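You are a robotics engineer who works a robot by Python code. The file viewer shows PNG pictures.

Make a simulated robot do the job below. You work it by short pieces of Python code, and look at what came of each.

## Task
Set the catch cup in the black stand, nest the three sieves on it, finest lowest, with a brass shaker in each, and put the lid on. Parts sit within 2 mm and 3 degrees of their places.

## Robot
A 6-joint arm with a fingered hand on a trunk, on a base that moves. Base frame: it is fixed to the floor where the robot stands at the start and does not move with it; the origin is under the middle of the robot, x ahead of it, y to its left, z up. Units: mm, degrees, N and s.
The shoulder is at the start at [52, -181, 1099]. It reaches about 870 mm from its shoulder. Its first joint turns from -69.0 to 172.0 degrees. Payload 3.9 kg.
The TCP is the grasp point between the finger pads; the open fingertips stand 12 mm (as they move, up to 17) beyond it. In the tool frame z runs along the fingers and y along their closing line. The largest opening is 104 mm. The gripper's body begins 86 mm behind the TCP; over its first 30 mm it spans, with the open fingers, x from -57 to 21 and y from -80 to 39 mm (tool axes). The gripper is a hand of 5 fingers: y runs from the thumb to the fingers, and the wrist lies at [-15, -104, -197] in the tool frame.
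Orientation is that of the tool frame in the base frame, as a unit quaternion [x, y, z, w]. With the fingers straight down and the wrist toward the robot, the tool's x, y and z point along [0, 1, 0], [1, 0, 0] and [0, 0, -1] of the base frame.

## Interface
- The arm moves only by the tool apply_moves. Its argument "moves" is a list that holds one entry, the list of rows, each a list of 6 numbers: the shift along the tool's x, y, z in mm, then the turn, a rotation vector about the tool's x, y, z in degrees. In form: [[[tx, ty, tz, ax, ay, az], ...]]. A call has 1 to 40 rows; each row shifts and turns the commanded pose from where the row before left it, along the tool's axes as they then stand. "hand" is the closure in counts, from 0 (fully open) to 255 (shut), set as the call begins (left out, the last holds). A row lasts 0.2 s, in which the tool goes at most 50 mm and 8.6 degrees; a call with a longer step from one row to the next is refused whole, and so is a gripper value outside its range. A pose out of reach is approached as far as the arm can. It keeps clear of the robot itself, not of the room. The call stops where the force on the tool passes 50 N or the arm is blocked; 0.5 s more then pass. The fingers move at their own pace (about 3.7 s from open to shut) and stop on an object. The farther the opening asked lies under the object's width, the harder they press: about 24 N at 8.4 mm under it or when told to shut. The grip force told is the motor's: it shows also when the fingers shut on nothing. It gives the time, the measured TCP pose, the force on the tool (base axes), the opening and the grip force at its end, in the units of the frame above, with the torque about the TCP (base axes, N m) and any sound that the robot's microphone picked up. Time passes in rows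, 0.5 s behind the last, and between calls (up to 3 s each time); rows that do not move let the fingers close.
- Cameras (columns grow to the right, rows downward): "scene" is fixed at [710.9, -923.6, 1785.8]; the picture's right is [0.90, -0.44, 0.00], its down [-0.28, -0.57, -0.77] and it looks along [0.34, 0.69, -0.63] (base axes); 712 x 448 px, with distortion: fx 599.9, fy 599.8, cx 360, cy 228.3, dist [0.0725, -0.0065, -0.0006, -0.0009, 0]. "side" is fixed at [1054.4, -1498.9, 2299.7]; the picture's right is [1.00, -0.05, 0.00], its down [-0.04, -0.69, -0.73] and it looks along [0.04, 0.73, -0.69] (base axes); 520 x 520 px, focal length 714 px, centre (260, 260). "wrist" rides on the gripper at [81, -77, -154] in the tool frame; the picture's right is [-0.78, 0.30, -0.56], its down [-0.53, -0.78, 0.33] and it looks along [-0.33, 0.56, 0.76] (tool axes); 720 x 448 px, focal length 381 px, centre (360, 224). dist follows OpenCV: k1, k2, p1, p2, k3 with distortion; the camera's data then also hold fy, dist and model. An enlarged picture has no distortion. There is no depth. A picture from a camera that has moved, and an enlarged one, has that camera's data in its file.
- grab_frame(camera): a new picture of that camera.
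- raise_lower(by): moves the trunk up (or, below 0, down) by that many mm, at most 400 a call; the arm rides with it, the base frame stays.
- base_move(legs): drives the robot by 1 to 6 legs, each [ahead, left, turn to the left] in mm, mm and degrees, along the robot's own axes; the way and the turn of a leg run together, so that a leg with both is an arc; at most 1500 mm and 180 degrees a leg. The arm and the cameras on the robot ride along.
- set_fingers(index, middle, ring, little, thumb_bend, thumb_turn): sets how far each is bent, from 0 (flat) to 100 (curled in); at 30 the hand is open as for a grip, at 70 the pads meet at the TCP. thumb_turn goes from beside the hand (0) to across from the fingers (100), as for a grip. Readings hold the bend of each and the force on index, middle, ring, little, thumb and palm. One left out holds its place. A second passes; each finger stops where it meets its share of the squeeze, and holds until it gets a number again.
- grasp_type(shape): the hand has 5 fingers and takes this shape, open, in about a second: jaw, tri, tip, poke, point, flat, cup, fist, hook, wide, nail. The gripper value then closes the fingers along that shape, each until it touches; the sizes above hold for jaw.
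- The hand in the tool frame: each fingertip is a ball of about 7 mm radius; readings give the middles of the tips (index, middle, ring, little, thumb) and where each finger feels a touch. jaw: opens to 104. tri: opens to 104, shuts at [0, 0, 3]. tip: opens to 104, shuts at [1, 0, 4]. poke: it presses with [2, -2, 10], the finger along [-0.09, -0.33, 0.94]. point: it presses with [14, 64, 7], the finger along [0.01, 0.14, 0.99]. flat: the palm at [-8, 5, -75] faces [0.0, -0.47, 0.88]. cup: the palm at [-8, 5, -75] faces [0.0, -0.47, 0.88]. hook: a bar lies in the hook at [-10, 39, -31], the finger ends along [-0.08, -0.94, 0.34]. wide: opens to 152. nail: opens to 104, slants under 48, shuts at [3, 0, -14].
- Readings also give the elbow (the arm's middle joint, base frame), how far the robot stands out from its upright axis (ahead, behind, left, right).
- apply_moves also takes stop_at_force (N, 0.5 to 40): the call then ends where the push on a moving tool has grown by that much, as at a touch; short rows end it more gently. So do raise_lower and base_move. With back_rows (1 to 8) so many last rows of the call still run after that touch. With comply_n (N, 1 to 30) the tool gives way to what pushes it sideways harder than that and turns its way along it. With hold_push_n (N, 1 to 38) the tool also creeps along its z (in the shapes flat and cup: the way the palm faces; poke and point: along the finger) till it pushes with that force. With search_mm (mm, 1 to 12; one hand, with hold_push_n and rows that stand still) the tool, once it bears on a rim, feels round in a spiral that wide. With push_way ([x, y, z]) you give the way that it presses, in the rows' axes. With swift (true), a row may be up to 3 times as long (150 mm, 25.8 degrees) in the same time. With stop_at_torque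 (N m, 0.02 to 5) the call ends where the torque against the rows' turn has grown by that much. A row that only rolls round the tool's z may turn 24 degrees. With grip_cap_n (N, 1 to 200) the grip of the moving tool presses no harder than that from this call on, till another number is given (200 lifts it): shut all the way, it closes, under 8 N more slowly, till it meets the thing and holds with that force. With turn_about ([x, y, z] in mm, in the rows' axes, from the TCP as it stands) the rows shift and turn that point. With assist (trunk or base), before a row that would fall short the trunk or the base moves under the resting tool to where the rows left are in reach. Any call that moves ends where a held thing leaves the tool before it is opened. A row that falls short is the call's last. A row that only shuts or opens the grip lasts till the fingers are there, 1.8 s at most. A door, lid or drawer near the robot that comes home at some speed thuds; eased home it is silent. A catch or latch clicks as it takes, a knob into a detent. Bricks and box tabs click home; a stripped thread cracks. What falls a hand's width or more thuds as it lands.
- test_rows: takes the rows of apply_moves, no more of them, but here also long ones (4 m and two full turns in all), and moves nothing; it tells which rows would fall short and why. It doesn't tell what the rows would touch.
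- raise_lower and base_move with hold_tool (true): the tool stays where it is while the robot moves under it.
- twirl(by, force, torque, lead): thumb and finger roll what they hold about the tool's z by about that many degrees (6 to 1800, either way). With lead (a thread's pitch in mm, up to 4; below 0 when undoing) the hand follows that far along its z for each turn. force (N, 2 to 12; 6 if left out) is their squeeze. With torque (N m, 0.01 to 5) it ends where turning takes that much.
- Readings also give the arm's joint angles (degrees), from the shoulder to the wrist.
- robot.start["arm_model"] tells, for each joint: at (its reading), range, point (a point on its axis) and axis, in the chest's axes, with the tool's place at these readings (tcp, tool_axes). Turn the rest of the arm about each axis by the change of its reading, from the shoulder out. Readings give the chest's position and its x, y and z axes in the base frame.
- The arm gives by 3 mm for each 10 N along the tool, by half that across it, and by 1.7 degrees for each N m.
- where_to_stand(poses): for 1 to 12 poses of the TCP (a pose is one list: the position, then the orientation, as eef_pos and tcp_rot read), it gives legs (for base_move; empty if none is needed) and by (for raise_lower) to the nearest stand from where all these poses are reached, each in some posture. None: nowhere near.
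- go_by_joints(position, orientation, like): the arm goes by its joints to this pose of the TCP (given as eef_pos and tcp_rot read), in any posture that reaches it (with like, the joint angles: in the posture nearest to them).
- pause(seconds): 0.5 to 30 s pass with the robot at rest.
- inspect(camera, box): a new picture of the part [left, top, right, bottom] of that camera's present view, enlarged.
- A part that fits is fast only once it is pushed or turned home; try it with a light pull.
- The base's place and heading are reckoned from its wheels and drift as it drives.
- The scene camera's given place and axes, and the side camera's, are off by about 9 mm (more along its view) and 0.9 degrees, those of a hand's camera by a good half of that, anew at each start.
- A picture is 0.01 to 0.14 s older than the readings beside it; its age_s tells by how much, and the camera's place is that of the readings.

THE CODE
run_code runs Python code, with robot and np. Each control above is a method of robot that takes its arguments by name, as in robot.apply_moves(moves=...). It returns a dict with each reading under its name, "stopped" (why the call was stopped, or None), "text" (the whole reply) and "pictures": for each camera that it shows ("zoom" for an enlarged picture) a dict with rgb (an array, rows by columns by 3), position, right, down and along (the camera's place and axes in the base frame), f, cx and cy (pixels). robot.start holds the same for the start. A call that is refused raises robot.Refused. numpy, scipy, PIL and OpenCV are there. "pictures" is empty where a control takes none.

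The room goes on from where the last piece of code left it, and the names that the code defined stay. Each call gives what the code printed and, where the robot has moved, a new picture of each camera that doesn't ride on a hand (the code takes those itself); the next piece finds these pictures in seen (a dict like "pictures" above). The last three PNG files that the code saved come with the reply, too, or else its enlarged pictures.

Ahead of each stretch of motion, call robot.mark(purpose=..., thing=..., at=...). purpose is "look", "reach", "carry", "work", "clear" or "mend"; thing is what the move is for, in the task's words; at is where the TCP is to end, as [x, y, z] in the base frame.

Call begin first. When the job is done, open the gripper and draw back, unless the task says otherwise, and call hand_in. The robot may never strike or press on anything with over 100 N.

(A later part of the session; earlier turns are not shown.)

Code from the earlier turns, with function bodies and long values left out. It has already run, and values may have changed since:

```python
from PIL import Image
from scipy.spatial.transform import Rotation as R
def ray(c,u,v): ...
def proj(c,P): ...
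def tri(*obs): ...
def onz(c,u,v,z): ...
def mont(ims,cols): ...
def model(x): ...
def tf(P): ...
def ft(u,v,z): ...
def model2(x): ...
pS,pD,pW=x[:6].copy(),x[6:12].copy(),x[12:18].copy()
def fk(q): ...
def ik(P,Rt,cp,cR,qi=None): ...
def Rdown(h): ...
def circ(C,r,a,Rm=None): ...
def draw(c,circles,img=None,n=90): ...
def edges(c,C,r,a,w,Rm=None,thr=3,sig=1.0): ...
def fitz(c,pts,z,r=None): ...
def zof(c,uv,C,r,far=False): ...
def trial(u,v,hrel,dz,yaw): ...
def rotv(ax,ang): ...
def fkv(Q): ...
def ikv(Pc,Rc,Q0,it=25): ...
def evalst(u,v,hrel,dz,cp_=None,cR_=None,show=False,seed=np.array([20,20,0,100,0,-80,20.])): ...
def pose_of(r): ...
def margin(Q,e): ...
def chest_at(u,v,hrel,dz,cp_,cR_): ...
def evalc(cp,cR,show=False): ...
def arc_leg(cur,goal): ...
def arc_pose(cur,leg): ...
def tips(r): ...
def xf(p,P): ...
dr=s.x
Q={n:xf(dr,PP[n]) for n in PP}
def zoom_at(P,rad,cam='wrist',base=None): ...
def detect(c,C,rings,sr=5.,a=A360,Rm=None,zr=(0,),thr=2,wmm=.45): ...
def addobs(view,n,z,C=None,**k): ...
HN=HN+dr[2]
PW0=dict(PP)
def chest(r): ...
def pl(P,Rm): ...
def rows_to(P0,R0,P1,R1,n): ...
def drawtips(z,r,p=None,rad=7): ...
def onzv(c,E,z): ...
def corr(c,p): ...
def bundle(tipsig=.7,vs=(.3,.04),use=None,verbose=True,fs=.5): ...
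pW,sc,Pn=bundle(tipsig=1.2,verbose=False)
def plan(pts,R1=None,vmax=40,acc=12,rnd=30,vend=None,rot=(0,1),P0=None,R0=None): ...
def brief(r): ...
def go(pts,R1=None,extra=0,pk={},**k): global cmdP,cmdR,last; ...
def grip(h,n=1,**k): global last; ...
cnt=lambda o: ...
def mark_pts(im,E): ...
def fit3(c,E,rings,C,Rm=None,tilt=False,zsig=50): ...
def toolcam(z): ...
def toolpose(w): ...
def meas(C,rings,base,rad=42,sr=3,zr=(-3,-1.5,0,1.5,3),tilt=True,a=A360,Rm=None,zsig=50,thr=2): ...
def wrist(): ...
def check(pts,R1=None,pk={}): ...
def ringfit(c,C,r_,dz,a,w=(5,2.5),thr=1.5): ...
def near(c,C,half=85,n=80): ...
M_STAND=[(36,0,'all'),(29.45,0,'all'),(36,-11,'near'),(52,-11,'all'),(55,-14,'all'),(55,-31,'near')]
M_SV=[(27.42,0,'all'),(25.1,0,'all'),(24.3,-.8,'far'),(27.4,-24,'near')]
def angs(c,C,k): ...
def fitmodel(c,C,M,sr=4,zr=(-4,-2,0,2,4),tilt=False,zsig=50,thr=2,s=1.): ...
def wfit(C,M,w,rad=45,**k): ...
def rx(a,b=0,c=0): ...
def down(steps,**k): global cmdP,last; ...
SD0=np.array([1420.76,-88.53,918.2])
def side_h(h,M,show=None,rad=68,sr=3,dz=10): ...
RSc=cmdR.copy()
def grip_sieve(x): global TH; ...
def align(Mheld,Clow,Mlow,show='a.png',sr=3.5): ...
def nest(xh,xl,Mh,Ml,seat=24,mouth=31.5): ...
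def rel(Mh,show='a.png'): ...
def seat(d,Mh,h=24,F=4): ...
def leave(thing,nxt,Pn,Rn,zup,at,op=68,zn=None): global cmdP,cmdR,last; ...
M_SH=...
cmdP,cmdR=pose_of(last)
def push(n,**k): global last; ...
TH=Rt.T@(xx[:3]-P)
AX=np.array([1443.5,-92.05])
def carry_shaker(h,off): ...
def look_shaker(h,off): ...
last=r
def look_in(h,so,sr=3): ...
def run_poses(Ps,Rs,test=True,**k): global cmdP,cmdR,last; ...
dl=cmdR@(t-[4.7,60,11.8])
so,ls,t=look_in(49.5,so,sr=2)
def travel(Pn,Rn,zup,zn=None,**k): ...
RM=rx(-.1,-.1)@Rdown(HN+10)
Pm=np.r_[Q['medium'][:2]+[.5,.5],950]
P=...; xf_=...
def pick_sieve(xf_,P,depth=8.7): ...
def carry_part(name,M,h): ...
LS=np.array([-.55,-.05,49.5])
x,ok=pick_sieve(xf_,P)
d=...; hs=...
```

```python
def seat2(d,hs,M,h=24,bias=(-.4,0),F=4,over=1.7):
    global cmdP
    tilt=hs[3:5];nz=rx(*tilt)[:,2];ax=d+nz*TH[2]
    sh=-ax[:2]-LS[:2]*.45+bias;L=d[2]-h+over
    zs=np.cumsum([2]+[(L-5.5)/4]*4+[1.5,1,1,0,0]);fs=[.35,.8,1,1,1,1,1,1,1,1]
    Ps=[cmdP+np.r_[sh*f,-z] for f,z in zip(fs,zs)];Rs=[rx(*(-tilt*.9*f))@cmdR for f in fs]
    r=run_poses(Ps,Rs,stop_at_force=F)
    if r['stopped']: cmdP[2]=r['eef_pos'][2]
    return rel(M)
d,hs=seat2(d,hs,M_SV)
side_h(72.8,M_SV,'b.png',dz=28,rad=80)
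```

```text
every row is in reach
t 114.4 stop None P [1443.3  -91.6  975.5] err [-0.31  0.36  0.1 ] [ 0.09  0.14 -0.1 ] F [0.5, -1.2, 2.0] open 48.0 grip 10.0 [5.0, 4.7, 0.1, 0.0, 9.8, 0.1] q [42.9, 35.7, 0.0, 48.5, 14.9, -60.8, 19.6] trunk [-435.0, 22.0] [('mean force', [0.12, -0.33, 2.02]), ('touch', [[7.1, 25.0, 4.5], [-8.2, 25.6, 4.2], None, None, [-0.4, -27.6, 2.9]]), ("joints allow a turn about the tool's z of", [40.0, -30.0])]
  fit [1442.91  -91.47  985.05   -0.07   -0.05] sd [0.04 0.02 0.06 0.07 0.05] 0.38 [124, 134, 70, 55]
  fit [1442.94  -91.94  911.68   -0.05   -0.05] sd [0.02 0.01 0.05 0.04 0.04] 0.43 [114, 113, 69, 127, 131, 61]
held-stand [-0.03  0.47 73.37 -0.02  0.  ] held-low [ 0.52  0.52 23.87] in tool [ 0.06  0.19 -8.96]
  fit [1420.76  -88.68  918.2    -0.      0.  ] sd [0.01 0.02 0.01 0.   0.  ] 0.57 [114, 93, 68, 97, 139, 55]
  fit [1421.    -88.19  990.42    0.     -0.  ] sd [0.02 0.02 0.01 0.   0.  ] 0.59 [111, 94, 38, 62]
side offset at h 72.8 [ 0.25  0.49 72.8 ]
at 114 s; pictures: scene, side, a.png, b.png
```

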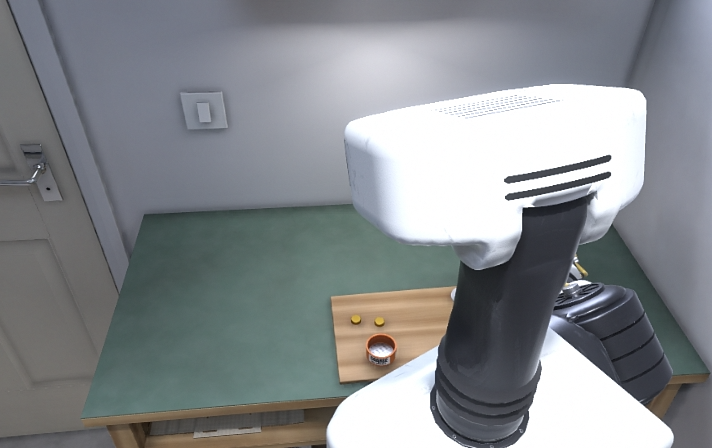

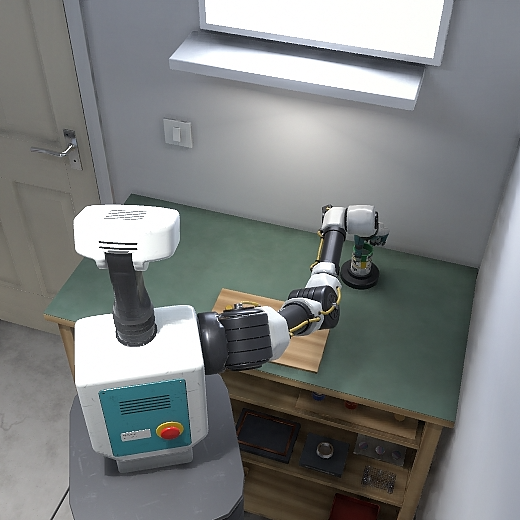

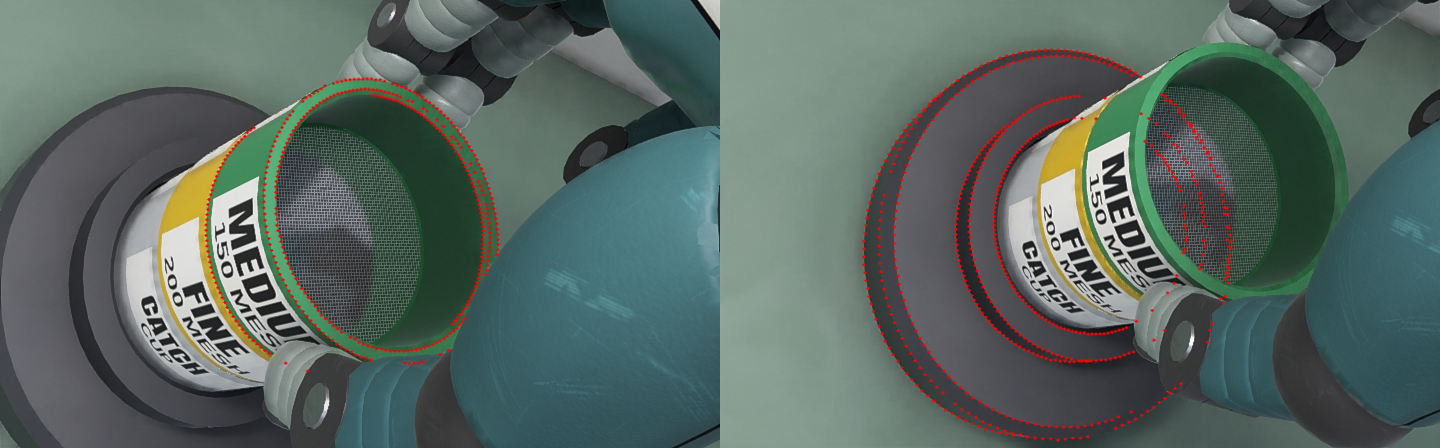

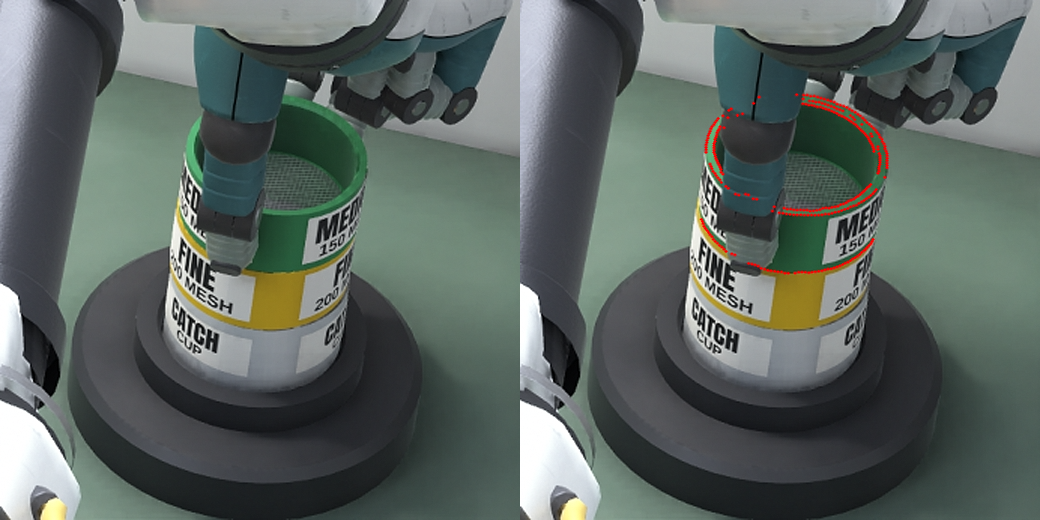

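```python
LS=np.array([.1,.48,73.4])
def to_shaker(thing,n,yaw,off=(0,0)):
    global last
    robot.mark(purpose='clear',thing=thing,at=[float(cmdP[0]),float(cmdP[1]),float(cmdP[2]+38)])
    grip(cnt(70),2,grip_cap_n=200)
    go([cmdP+[0,0,24],cmdP+[-14,-5,40]],pk=dict(vmax=18,acc=8,rnd=[(8,15)]))
    Rn=rx(.1,-.1)@Rdown(HN+yaw);Pn=np.r_[Q[n][:2]+off,901]-Rn@[1.2,0,0]
    robot.mark(purpose='reach',thing='brass shaker',at=[float(Pn[0]),float(Pn[1]),883])
    last=robot.grasp_type(shape='nail')
    pts=[np.r_[Pn[:2],965],Pn];pk=dict(rnd=[(70,35)],rot=(.02,.85),vmax=42,acc=9)
    if not check(pts,Rn,pk): return
    r=go(pts,Rn,pk=pk,hand=cnt(31));print(r['fingertips'])
    w=wrist();P,Rt=toolpose(w)
    x1,im1,E1,z1_=wfit(Q[n]+np.r_[off,-.7],M_SH,w,rad=40,sr=4,zr=(0,),zsig=1);t=Rt.T@(x1[:3]-P);print('in tool',t)
    Image.fromarray(mont([w['rgb'],im1],2)).save('a.png')
    return x1,t
x1,t=to_shaker('medium sieve','s2',46,(-.8,1.2))
side_h(72.8,M_SV,'b.png',dz=28,rad=80)
```

```text
t 115.9 stop None P [1443.1  -91.   973.7] err [-0.51  0.96 -1.7 ] [ 0.09  0.14 -0.1 ] F [0.6, 0.2, 0.0] open 70.7 grip 0.0 [0.0, 0.0, 0.0, 0.0, 0.0, 0.1] q [42.7, 35.7, 0.0, 48.6, 14.9, -60.7, 19.8] trunk [-435.0, 22.0] [('mean force', [0.1, -0.18, 0.81]), ("joints allow a turn about the tool's z of", [40.0, -30.0])]
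tips [[8.4, 42.4, 4.0], [-9.4, 41.7, 4.8], [-25.2, -7.5, -56.3], [-35.8, -8.6, -63.0], [0.0, -42.1, 2.9]]
t 117.4 stop None P [1430.6  -96.8 1015.3] err [ 0.99  0.16 -0.1 ] [-0.05  0.06 -0.1 ] F [-0.2, -0.3, -0.7] open 70.7 grip 0.0 [0.1, 0.0, 0.1, 0.1, 0.0, 0.0] q [40.2, 37.2, 0.0, 59.8, 15.8, -69.5, 22.8] trunk [-435.0, 22.0] [("joints allow a turn about the tool's z of", [50.0, -50.0])]
15 rows; margin [22. 22. 22. 22. 22. 23. 25. 26. 27. 21. 15. 10.  9.  8.  8.] max dq 7.7 every row is in reach
t 122.6 stop None P [1067.9 -206.4  901.3] err [-0.44  0.6   0.3 ] [-0.03 -0.24 -0.15] F [-0.7, -0.1, -0.1] open 31.6 grip 0.2 [0.0, 0.0, 0.0, 0.0, 0.0, 0.0] q [10.6, 5.4, 0.0, 103.2, 14.6, -77.7, -13.9] trunk [-435.0, 22.0] [("joints allow a turn about the tool's z of", [40.0, -90.0])]
[[2.7, 23.8, -14.3], [-9.6, -3.9, -47.4], [-25.4, -7.0, -54.3], [-36.7, -9.5, -61.5], [2.1, -22.5, -14.8]]
  fit [1066.68 -207.44  896.66   -0.      0.  ] sd [0.04 0.1  0.15 0.   0.  ] 0.34 [148, 116, 70]
in tool [ 1.52 -1.26  3.5 ]
  fit [1420.77  -88.67  918.2    -0.     -0.  ] sd [0.01 0.02 0.01 0.   0.  ] 0.55 [111, 96, 68, 113, 136, 55]
  fit [1421.04  -88.24  990.42    0.     -0.  ] sd [0.01 0.02 0.01 0.   0.  ] 0.57 [158, 158, 70, 66]
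side offset at h 72.8 [ 0.28  0.43 72.8 ]
at 123 s; pictures: scene, side, a.png, b.png
```

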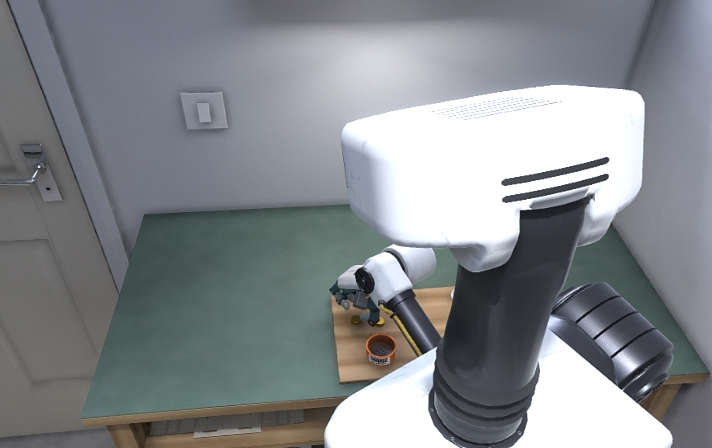

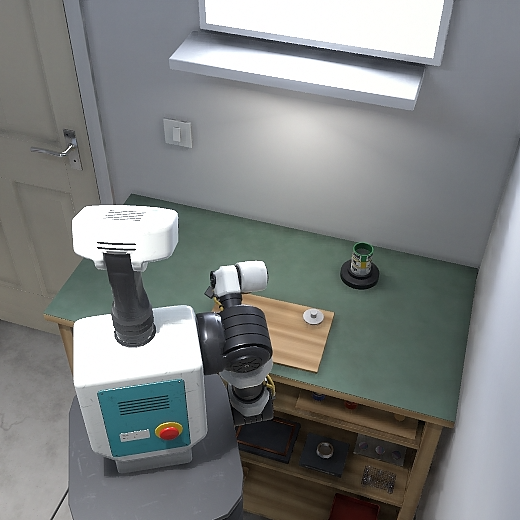

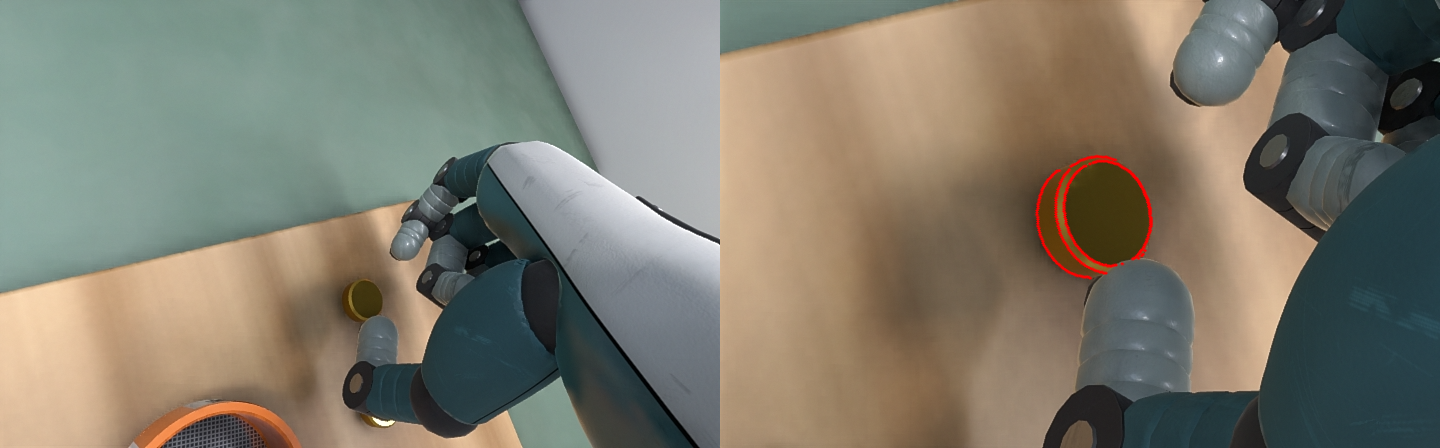

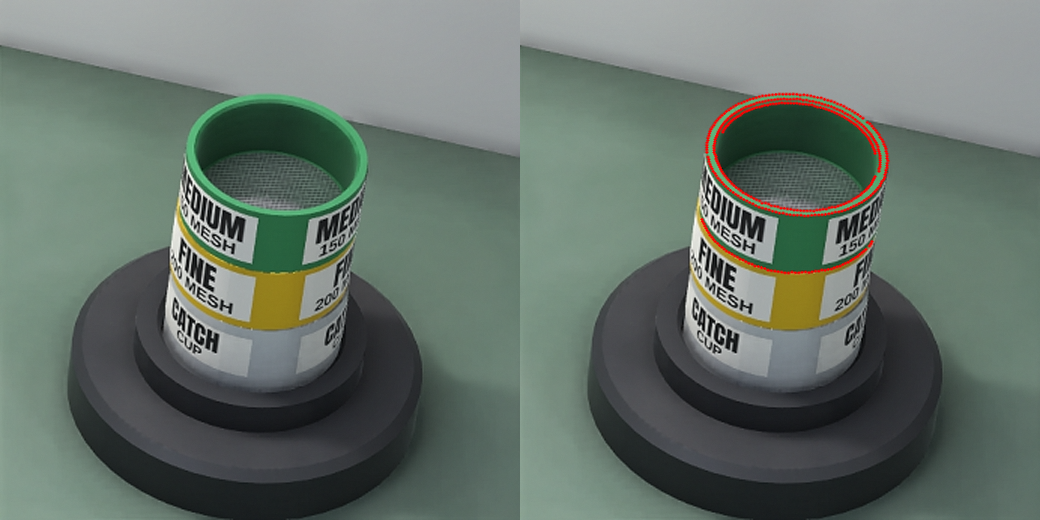

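```python
def pick_shaker(x1,t,n,tx=1.2):
    global TH
    dl=cmdR@[t[0]-tx,t[1]+1.8,0];L=t[2]+15.2
    r=down([np.r_[dl[:2],-3]]+[(L-7)/3]*3+[2,1,1,0,0],stop_at_force=3)
    w=wrist();P,Rt=toolpose(w)
    x1,im1,E1,z1_=wfit(x1[:3],M_SH,w,rad=34,sr=3,zr=(0,),zsig=1);t=Rt.T@(x1[:3]-P);print('in tool',t,r['fingertips'])
    Image.fromarray(im1).save('a.png')
    if not(t[2]<-13 and abs(t[0]-2)<2): return False
    if t[2]>-14.3 and r['finger forces'][0]<.4: push(2)
    r=push(6,hand=255,grip_cap_n=5)
    if not 12<r['opening']<19: return False
    robot.mark(purpose='carry',thing='brass shaker',at=[1448,-90,float(904+LS[2])])
    r=down([-3,-6,-8,-8,-5]);print(r['fingertips'])
    w=wrist();P,Rt=toolpose(w)
    xx,im2,E1,z1_=wfit(P+Rt@[2.5,-3,-14.7],M_SH,w,rad=34,sr=4,zr=(0,),zsig=1,tilt=True);TH=Rt.T@(xx[:3]-P);print('held in tool',TH)
    zsn=zoom_at(PW0[n]+[0,0,35],45,cam='scene')
    Image.fromarray(mont([im1,im2],2)).save('a.png');Image.fromarray(zsn['rgb']).save('b.png')
    return r['stopped'] is None and 12<r['opening']<19
ok=pick_shaker(x1,t,'s2');print(ok)
```

```text
t 124.6 stop None P [1066.2 -206.   882.8] err [-1.64  0.63  0.49] [-0.03 -0.24 -0.15] F [-1.3, -0.3, 1.7] open 31.5 grip 0.0 [1.7, 0.0, 0.0, 0.0, 0.1, 0.0] q [9.9, 5.1, 0.0, 100.5, 14.5, -74.4, -14.8] trunk [-435.0, 22.0] [('mean force', [-0.09, -0.25, 0.81]), ('touch', [[6.2, 19.6, -6.9], None, None, None, None]), ("joints allow a turn about the tool's z of", [50.0, -100.0])]
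  fit [1067.41 -207.97  896.54   -0.      0.  ] sd [0.04 0.08 0.11 0.   0.  ] 0.31 [160, 134, 58]
in tool [  0.95  -2.16 -15.06] [[2.7, 23.8, -14.3], [-9.6, -3.9, -47.4], [-25.4, -7.0, -54.3], [-36.7, -9.5, -61.5], [2.1, -22.5, -14.8]]
t 127.0 stop None P [1066.4 -206.   883. ] err [-1.44  0.63  0.9 ] [ 0.06 -0.1  -0.15] F [0.7, -0.2, 3.8] open 15.2 grip 4.7 [7.2, 0.0, 0.0, 0.0, 6.0, 0.1] q [9.9, 5.1, 0.0, 100.4, 14.4, -74.3, -14.8] trunk [-435.0, 22.0] [('mean force', [1.0, 0.04, 3.44]), ('touch', [[2.1, 10.4, -10.6], None, None, None, [2.3, -10.0, -13.0]]), ("joints allow a turn about the tool's z of", [50.0, -100.0])]
tips [[2.7, 13.7, -13.9], [-8.9, -2.9, -56.5], [-25.0, -6.4, -64.2], [-37.6, -5.1, -68.7], [2.4, -16.0, -15.2]]
t 128.5 stop None P [1067.6 -206.   911.4] err [-0.24  0.63 -0.7 ] [-0.03 -0.24 -0.15] F [0.9, 0.4, -1.1] open 14.2 grip 4.6 [4.2, 0.0, 0.1, 0.1, 4.6, 0.1] q [11.1, 5.4, 0.0, 104.5, 14.4, -79.5, -13.5] trunk [-435.0, 22.0] [('touch', [[1.4, 9.2, -9.1], None, None, None, [2.0, -11.2, -8.8]]), ("joints allow a turn about the tool's z of", [40.0, -90.0])]
[[2.6, 13.9, -13.1], [-8.9, -2.9, -56.5], [-25.0, -6.4, -64.2], [-37.6, -5.1, -68.7], [2.4, -16.0, -15.2]]
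  fit [1066.32 -206.16  923.4     5.91    4.54] sd [0.06 0.14 0.19 0.21 0.21] 0.31 [117, 110, 49]
held in tool [  1.27  -0.04 -12.98]
True
at 129 s; pictures: scene, side, a.png, b.png
```

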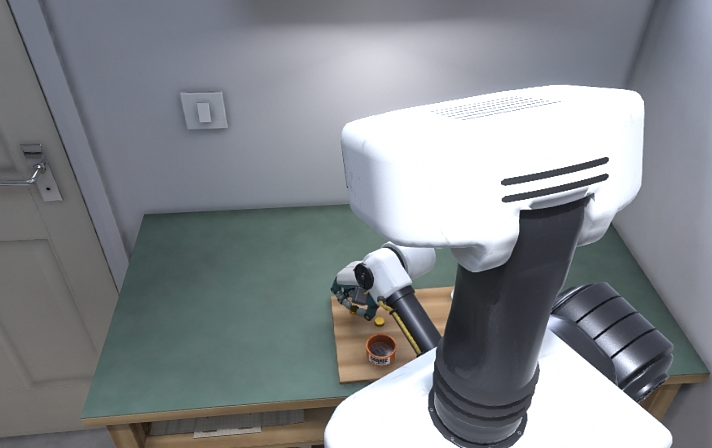

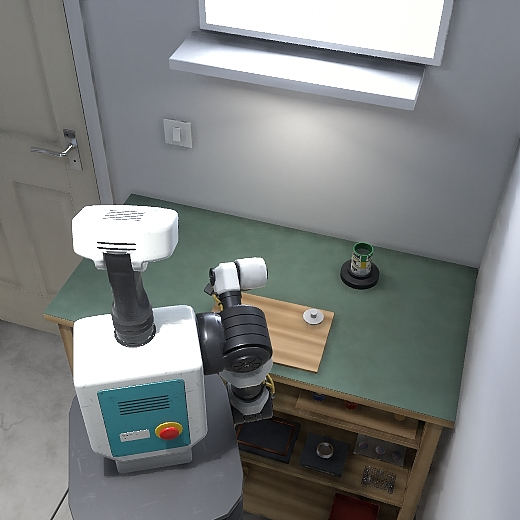

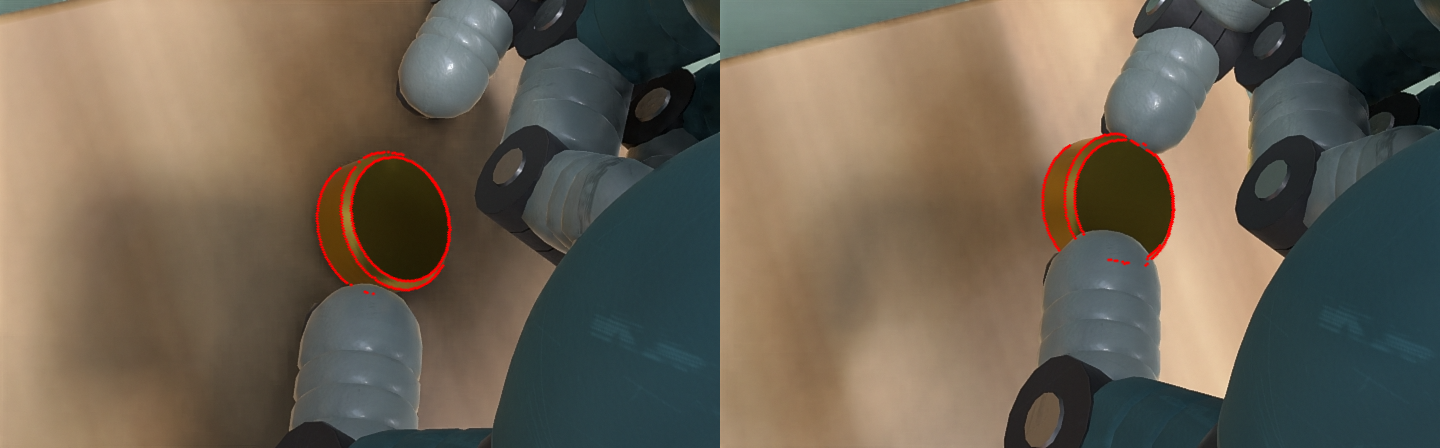

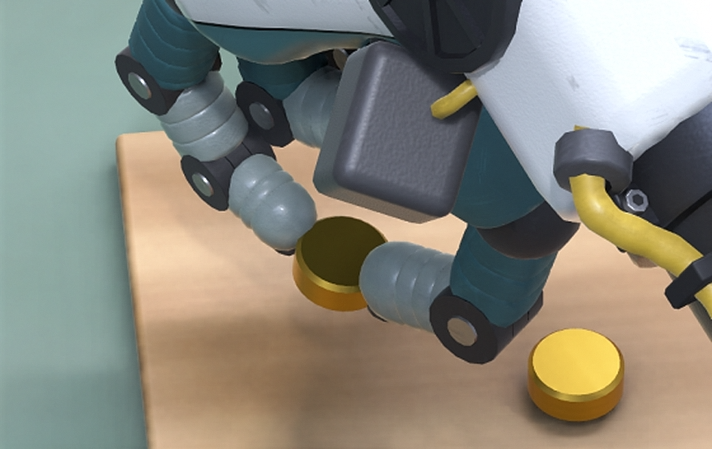

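```python
r=robot.pause(seconds=.5);last=r;brief(r)
w=wrist();P,Rt=toolpose(w)
xx,im2,E1,z1_=wfit(P+Rt@TH,M_SH,w,rad=34,sr=2,zr=(0,),zsig=1,tilt=True);T2=Rt.T@(xx[:3]-P);print('held in tool',T2)
nT=Rt.T@rx(*xx[3:5])[:,2];print('normal in tool',nT)
Image.fromarray(im2).save('a.png')
def carry_shaker(h,off,Rn,aim=(0,0)):
    zr=911.6+h
    Pn=np.r_[AX+off,zr+16]+RSc@[aim[0],aim[1],0]-Rn@TH;xy=Pn[:2]
    pts=[np.r_[cmdP[:2]+[3,3],max(cmdP[2]+25,950)],Pn+[0,0,26],Pn];pk=dict(rnd=[(22,40),(60,22)],rot=(.1,.88),vmax=36,acc=8)
    if not check(pts,Rn,pk): return
    robot.mark(purpose='carry',thing='brass shaker',at=[float(xy[0]),float(xy[1]),float(Pn[2]-8)])
    r=go(pts,Rn,pk=pk);print(r['fingertips'])
    return look_shaker(h,off)
if np.linalg.norm(T2-TH)<.6:
    d,ls=carry_shaker(73.4,LS[:2],RSc@R.from_rotvec(np.radians([6,0,0])).as_matrix())
```

```text
t 129.0 stop None P [1067.9 -206.1  911.8] err [ 0.06  0.53 -0.3 ] [-0.03 -0.24 -0.15] F [0.8, 0.5, 0.2] open 14.2 grip 5.2 [4.2, 0.1, 0.1, 0.0, 4.5, 0.0] q [11.1, 5.4, 0.0, 104.5, 14.5, -79.6, -13.5] trunk [-435.0, 22.0] [('mean force', [0.04, 0.14, 0.26]), ('touch', [[2.3, 9.6, -8.7], None, None, None, [2.5, -11.0, -8.8]])]
  fit [1066.69 -206.08  923.55    5.99    4.4 ] sd [0.06 0.14 0.18 0.22 0.23] 0.31 [117, 112, 49]
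held in tool [  1.13   0.08 -12.72]
normal in tool [-0.03 -0.13 -0.99]
17 rows; margin [ 9. 10. 13. 17. 22. 27. 27. 26. 24. 23. 23. 23. 22. 18. 13. 11. 10.] max dq 9.9 every row is in reach
t 133.5 stop None P [1445.1  -93.3  986.3] err [ 1.12 -0.04 -1.78] [-0.17  0.16 -0.04] F [-0.8, -0.1, -0.4] open 14.7 grip 5.0 [5.1, 0.1, 0.0, 0.0, 5.3, 0.1] q [51.5, 34.9, 0.0, 39.2, 13.5, -65.1, 14.7] trunk [-435.0, 22.0] [('touch', [[3.0, 9.1, -7.8], None, None, None, [1.7, -11.2, -8.9]]), ("joints allow a turn about the tool's z of", [30.0, -20.0])]
[[3.9, 14.5, -14.4], [-8.9, -2.9, -56.5], [-24.9, -5.0, -63.7], [-37.6, -5.1, -68.7], [2.4, -16.0, -15.2]]
  fit [1440.55  -91.57 1002.4     5.23   -0.28] sd [0.17 0.03 0.24 0.29 0.21] 0.34 [106, 90, 49]
  fit [1442.67  -90.7   985.61    0.01   -0.09] sd [0.04 0.02 0.07 0.08 0.06] 0.4 [120, 125, 52, 63]
  fit [1442.67  -91.03  912.05    0.02   -0.01] sd [0.02 0.01 0.05 0.04 0.04] 0.44 [124, 123, 66, 128, 118, 57]
in tool [  2.47  -1.94 -14.85] shaker-sieve [-2.12 -0.87 16.79  5.22 -0.19] sieve-stand [ 0.    0.33 73.56 -0.01 -0.09]
at 133 s; pictures: scene, side, a.png, b.png
```

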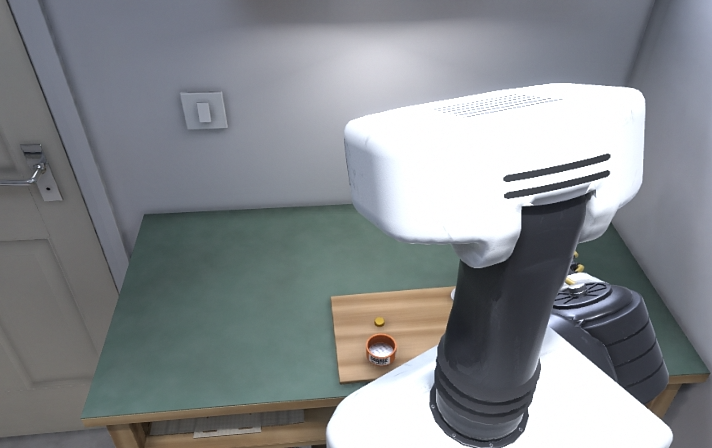

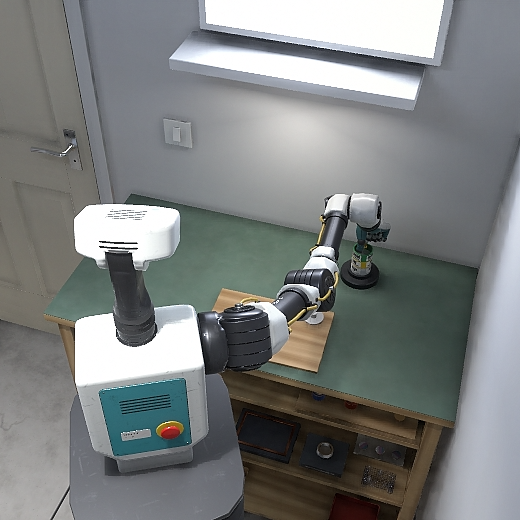

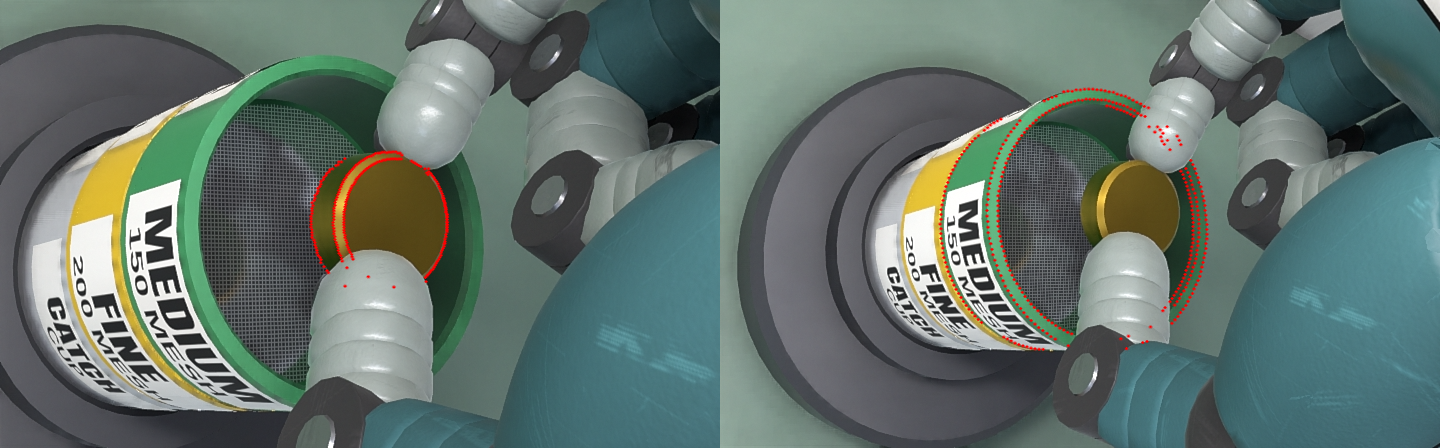

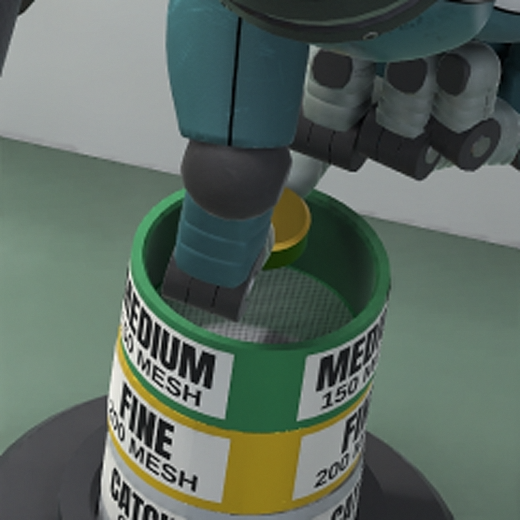

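```python
def two_cam_shaker(h):
    w=wrist();P,Rt=toolpose(w);cw=corr(w,pW)
    xx,im1,_,_=wfit(P+Rt@TH,M_SH,w,rad=22,sr=2.5,zr=(0,),zsig=.3,tilt=True)
    xl,im2,_,_=wfit(np.r_[AX,910.6+h],M_SV,w,rad=50,sr=4,tilt=True)
    zd=zoom_at(SD0+[0,0,h+3],36,cam='side');c=corr(zd,pD);Rz=R.from_euler('z',dr[2],degrees=True).as_matrix()
    yl,_,_=fitmodel(c,SD0+[0,0,(h-.6)/1.008],M_SV,zr=(0,),zsig=.01,s=1/1.008,sr=2)
    yx,im3,_=fitmodel(c,yl[:3]+Rz.T@(xx-xl)[:3]/1.008,M_SH,zr=(0,),zsig=.01,s=1/1.008,sr=3,tilt=True)
    a=(xx-xl)[:3];da=xx[:3]-cw['position'];b=Rz@(yx-yl)[:3]*1.008;db=Rz@(yx[:3]-c['position']);da/=np.linalg.norm(da);db/=np.linalg.norm(db)
    s=np.linalg.lstsq(np.stack([da,-db],1),b-a,rcond=None)[0];A=a+da*s[0]
    print('wrist',a,'side',b,'->',A,b+db*s[1],'tilt',xx[3:],yx[3:],'in tool',Rt.T@(xl[:3]+A-P))
    Image.fromarray(im1).save('a.png');Image.fromarray(im3).save('b.png')
    return A,xx[3:]
A,tl=two_cam_shaker(73.4)
```

```text
fit [1441.8   -91.37 1000.57    6.65   -0.67] sd [0.13 0.02 0.18 0.24 0.17] 0.27 [99, 110, 50]
  fit [1442.67  -90.7   985.61    0.     -0.06] sd [0.04 0.02 0.07 0.08 0.06] 0.4 [122, 122, 50, 62]
  fit [1421.06  -88.31  990.42    0.     -0.  ] sd [0.01 0.02 0.01 0.   0.  ] 0.43 [123, 128, 41, 69]
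  fit [1419.99  -88.82 1005.26    5.95   -0.88] sd [0.02 0.03 0.01 0.25 0.32] 0.37 [60, 70, 37]
wrist [-0.87 -0.66 14.96] side [-1.09 -0.48 14.96] -> [-1.07 -0.68 15.23] [-1.16 -0.71 15.17] tilt [ 6.65 -0.67] [ 5.95 -0.88] in tool [  1.68  -1.06 -13.38]
at 133 s; pictures: a.png, b.png
```

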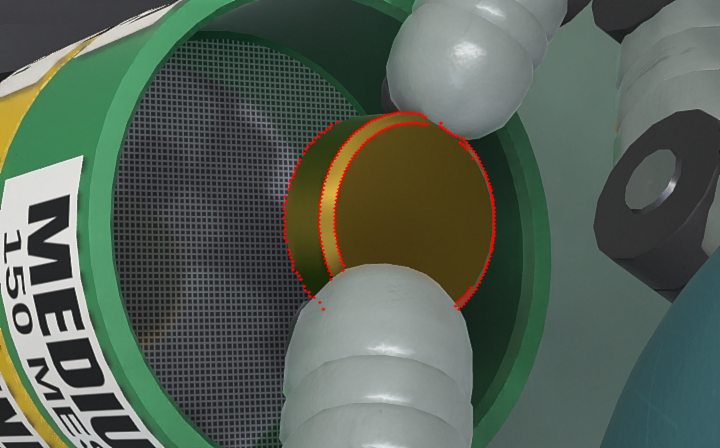

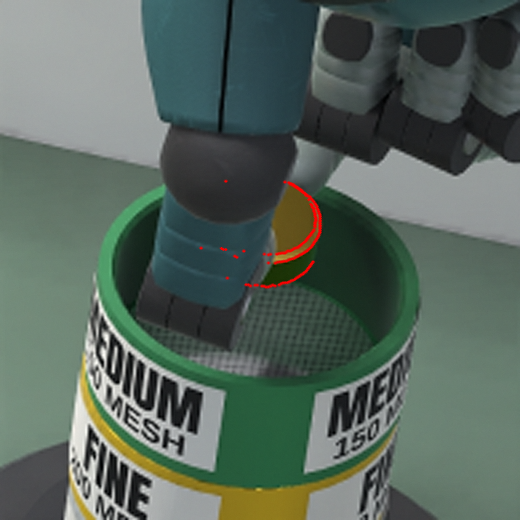

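```python
r=down([np.array([.6,0,-2.5]),np.array([.2,0,-3]),2.5,1.2,.8,0],stop_at_force=2)
A,tl=two_cam_shaker(73.4)
robot.mark(purpose='clear',thing='brass shaker',at=[float(cmdP[0]),float(cmdP[1]),1010])
r=grip(cnt(23),1)
def find_shaker(h):
    w=wrist();P,Rt=toolpose(w)
    xs,im3,_,_=wfit([1443.5,-91.5,911],M_STAND,w,rad=65,sr=3.5,tilt=True)
    xl,im2,_,_=wfit(xs[:3]+[0,0,h],M_SV,w,rad=45,sr=2,tilt=True,zr=(-1,0,1))
    z=zoom_at(xl[:3]-[0,0,10],34,base=w)
    xx,im1,_=fitmodel(corr(z,pW),xl[:3]-[0,0,13.05],M_SH,sr=12,zr=(0,),zsig=.02)
    print('shaker-sieve',(xx-xl)[:3],'sieve-stand',xl-xs);Image.fromarray(im1).save('c.png')
    return (xx-xl)[:3],xl-xs,Rt.T@(xx[:3]-P)
so,ls,t=find_shaker(73.5)
```

```text
t 134.8 stop None P [1443.4  -92.2  977.2] err [-1.38  1.06 -0.88] [-0.06  0.13 -0.04] F [-0.3, 0.1, 1.0] open 14.8 grip 5.7 [5.8, 0.1, 0.1, 0.1, 5.4, 0.0] q [52.1, 34.5, 0.0, 36.7, 13.1, -62.9, 14.3] trunk [-435.0, 22.0] [('touch', [[2.1, 10.9, -9.2], None, None, None, [1.5, -10.8, -9.2]]), ("joints allow a turn about the tool's z of", [30.0, -20.0])]
  fit [1443.46  -91.52  989.87    5.84   -1.19] sd [0.13 0.02 0.18 0.25 0.17] 0.27 [100, 113, 49]
  fit [1443.86  -91.72  983.94   -0.14   -0.06] sd [0.04 0.02 0.06 0.08 0.06] 0.41 [119, 132, 56, 60]
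  fit [1421.03  -88.32  990.42    0.     -0.  ] sd [0.01 0.02 0.01 0.   0.  ] 0.41 [116, 99, 33, 69]
  fit [1420.58  -87.75  996.3     5.69   -0.82] sd [0.02 0.04 0.01 0.26 0.39] 0.35 [63, 66, 36]
wrist [-0.4   0.21  5.93] side [-0.45  0.58  5.93] -> [-0.61  0.19  6.22] [-0.55  0.22  6.27] tilt [ 5.84 -1.19] [ 5.69 -0.82] in tool [  1.42  -0.83 -13.43]
t 135.8 stop None P [1443.2  -92.3  976.8] err [-1.58  0.96 -1.28] [-0.06  0.13 -0.04] F [-0.2, 0.1, 0.9] open 23.0 grip 0.0 [1.2, 0.0, 0.1, 0.0, 0.0, 0.0] q [52.0, 34.4, 0.0, 36.6, 13.1, -62.9, 14.3] trunk [-435.0, 22.0] [('mean force', [-0.11, 0.13, 1.24]), ('touch', [[2.0, 27.7, -10.0], None, None, None, None]), ("joints allow a turn about the tool's z of", [30.0, -20.0])]
tips [[2.1, 17.7, -14.5], [-8.9, -2.9, -56.5], [-24.9, -5.0, -63.7], [-37.6, -5.1, -68.7], [2.2, -19.9, -14.5]]
  fit [1443.97  -92.18  910.52   -0.07   -0.  ] sd [0.02 0.01 0.05 0.05 0.05] 0.44 [111, 111, 68, 116, 114, 57]
  fit [1446.41  -89.64  983.39    0.06   -0.96] sd [0.06 0.03 0.09 0.13 0.11] 0.47 [73, 77, 47, 39]
  fit [1445.41  -89.13  970.34   -0.      0.  ] sd [0.02 0.02 0.02 0.   0.  ] 0.46 [132, 130, 51]
shaker-sieve [ -1.     0.52 -13.05] sieve-stand [ 2.44  2.54 72.87  0.13 -0.95]
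at 136 s; pictures: scene, side, a.png, b.png, c.png
```

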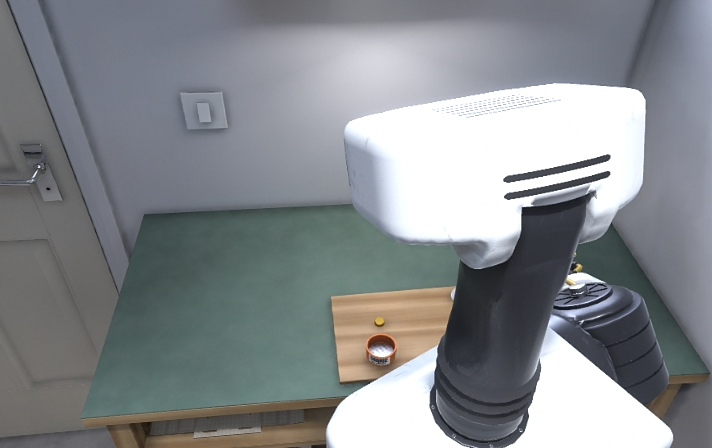

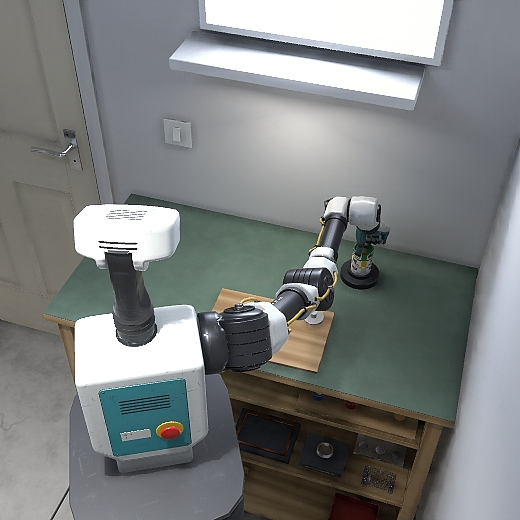

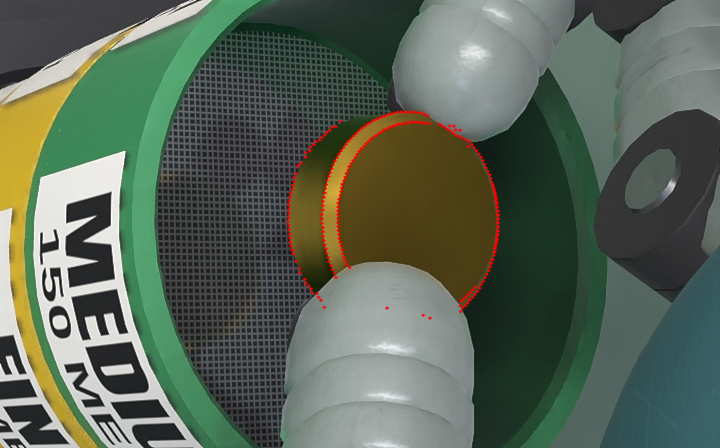

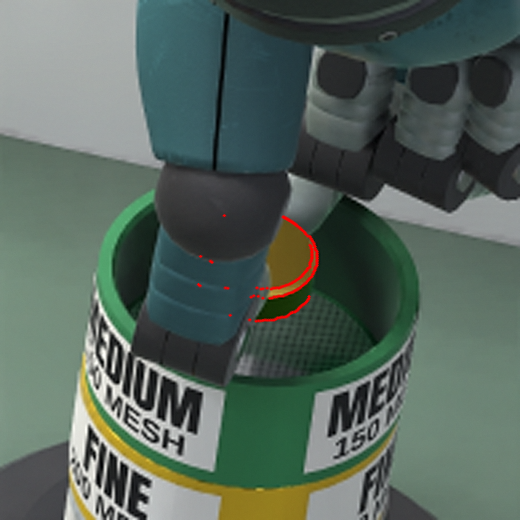

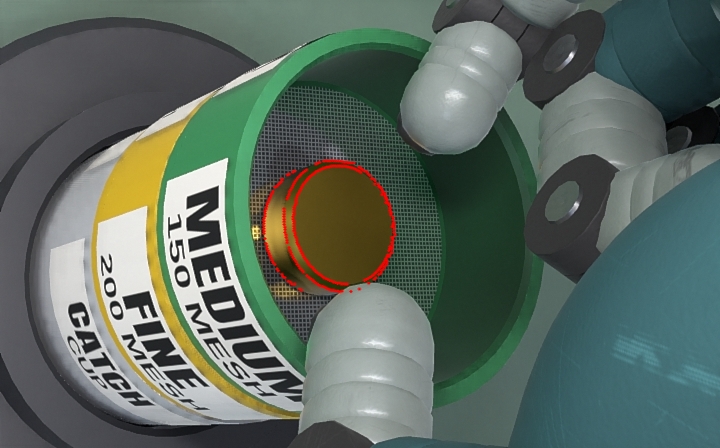

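```python
w=wrist()
xs,im3,_,_=wfit([1443.5,-91.5,911],M_STAND,w,rad=65,sr=3.5,tilt=True)
xl,im2,_,_=wfit(xs[:3]+[2,3,73.5],M_SV[:3],w,rad=55,sr=4,tilt=True,zr=(-1,0,1));print(xl-xs)
Image.fromarray(im2).save('a.png')
side_h(72.8,M_SV[:3],'b.png',dz=32,rad=70,sr=5)
```

```text
fit [1443.97  -92.18  910.52   -0.06   -0.  ] sd [0.02 0.01 0.05 0.05 0.04] 0.44 [113, 111, 68, 118, 115, 57]
  fit [1445.91  -88.91  984.94   -1.59    1.46] sd [0.08 0.02 0.11 0.09 0.09] 0.44 [118, 124, 57]
[ 1.93  3.27 74.42 -1.53  1.46]
  fit [1420.77  -88.6   918.2    -0.      0.  ] sd [0.01 0.02 0.01 0.   0.  ] 0.53 [110, 102, 66, 86, 116, 23]
  fit [1422.87  -84.83  990.42   -0.     -0.  ] sd [0.02 0.03 0.01 0.   0.  ] 0.68 [87, 64, 45]
side offset at h 72.8 [ 2.22  3.74 72.8 ]
at 136 s; pictures: a.png, b.png
```

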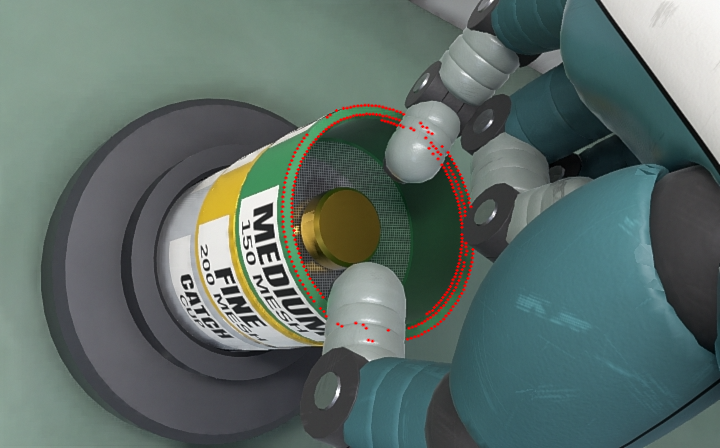

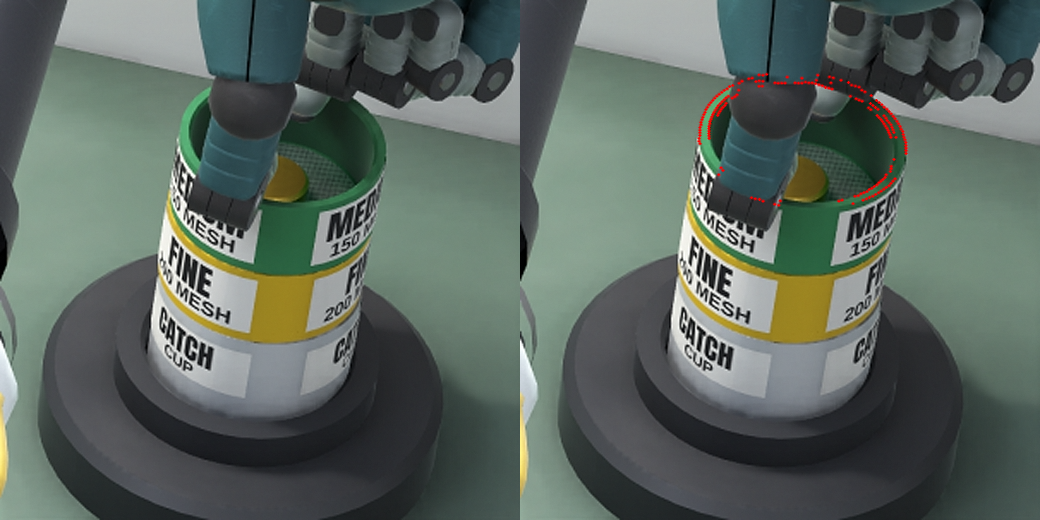

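```python
b_=-RSc[:,1]*[1,1,0]
Ps=[cmdP+b_*a+[0,0,z] for a,z in [(.6,.4),(1.4,1),(2.2,1.8),(2.8,3),(3,6),(4,13),(7,23),(12,33),(16,38)]]
Rs=[cmdR@R.from_rotvec(np.radians([-6*f,0,0])).as_matrix() for f in (0,0,0,0,0,.15,.45,.8,1)]
r=run_poses(Ps,Rs)
so,ls,t=find_shaker(73.5);print(t)
side_h(72.8,M_SV,'b.png',dz=32,rad=70,sr=4)
```

```text
every row is in reach
t 138.2 stop None P [1434.5 -107.6 1015.1] err [-1.61 -0.89 -0.98] [0.02 0.08 0.01] F [-0.4, 1.0, -0.1] open 21.6 grip 0.0 [0.0, 0.0, 0.0, 0.0, 0.0, 0.0] q [37.5, 38.5, 0.0, 63.2, 16.2, -70.4, 23.6] trunk [-435.0, 22.0] [("joints allow a turn about the tool's z of", [60.0, -50.0])]
  fit [1443.56  -92.39  911.37   -0.09    0.07] sd [0.02 0.01 0.05 0.04 0.04] 0.44 [110, 110, 68, 135, 127, 64]
  fit [1444.17  -91.12  984.99   -0.05    0.  ] sd [0.04 0.02 0.07 0.07 0.05] 0.38 [135, 149, 67, 66]
  fit [1442.75  -91.17  971.94   -0.      0.  ] sd [0.02 0.01 0.02 0.   0.  ] 0.26 [158, 135, 61]
shaker-sieve [ -1.42  -0.05 -13.05] sieve-stand [ 0.6   1.27 73.62  0.05 -0.07]
[ 1.71 17.72 43.6 ]
  fit [1420.76  -88.57  918.2    -0.      0.  ] sd [0.01 0.02 0.01 0.   0.  ] 0.55 [107, 94, 66, 79, 103, 21]
  fit [1421.6   -87.31  990.42    0.     -0.  ] sd [0.02 0.02 0.01 0.   0.  ] 0.54 [123, 123, 49, 60]
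side offset at h 72.8 [ 0.89  1.24 72.8 ]
at 138 s; pictures: scene, side, c.png, b.png
```

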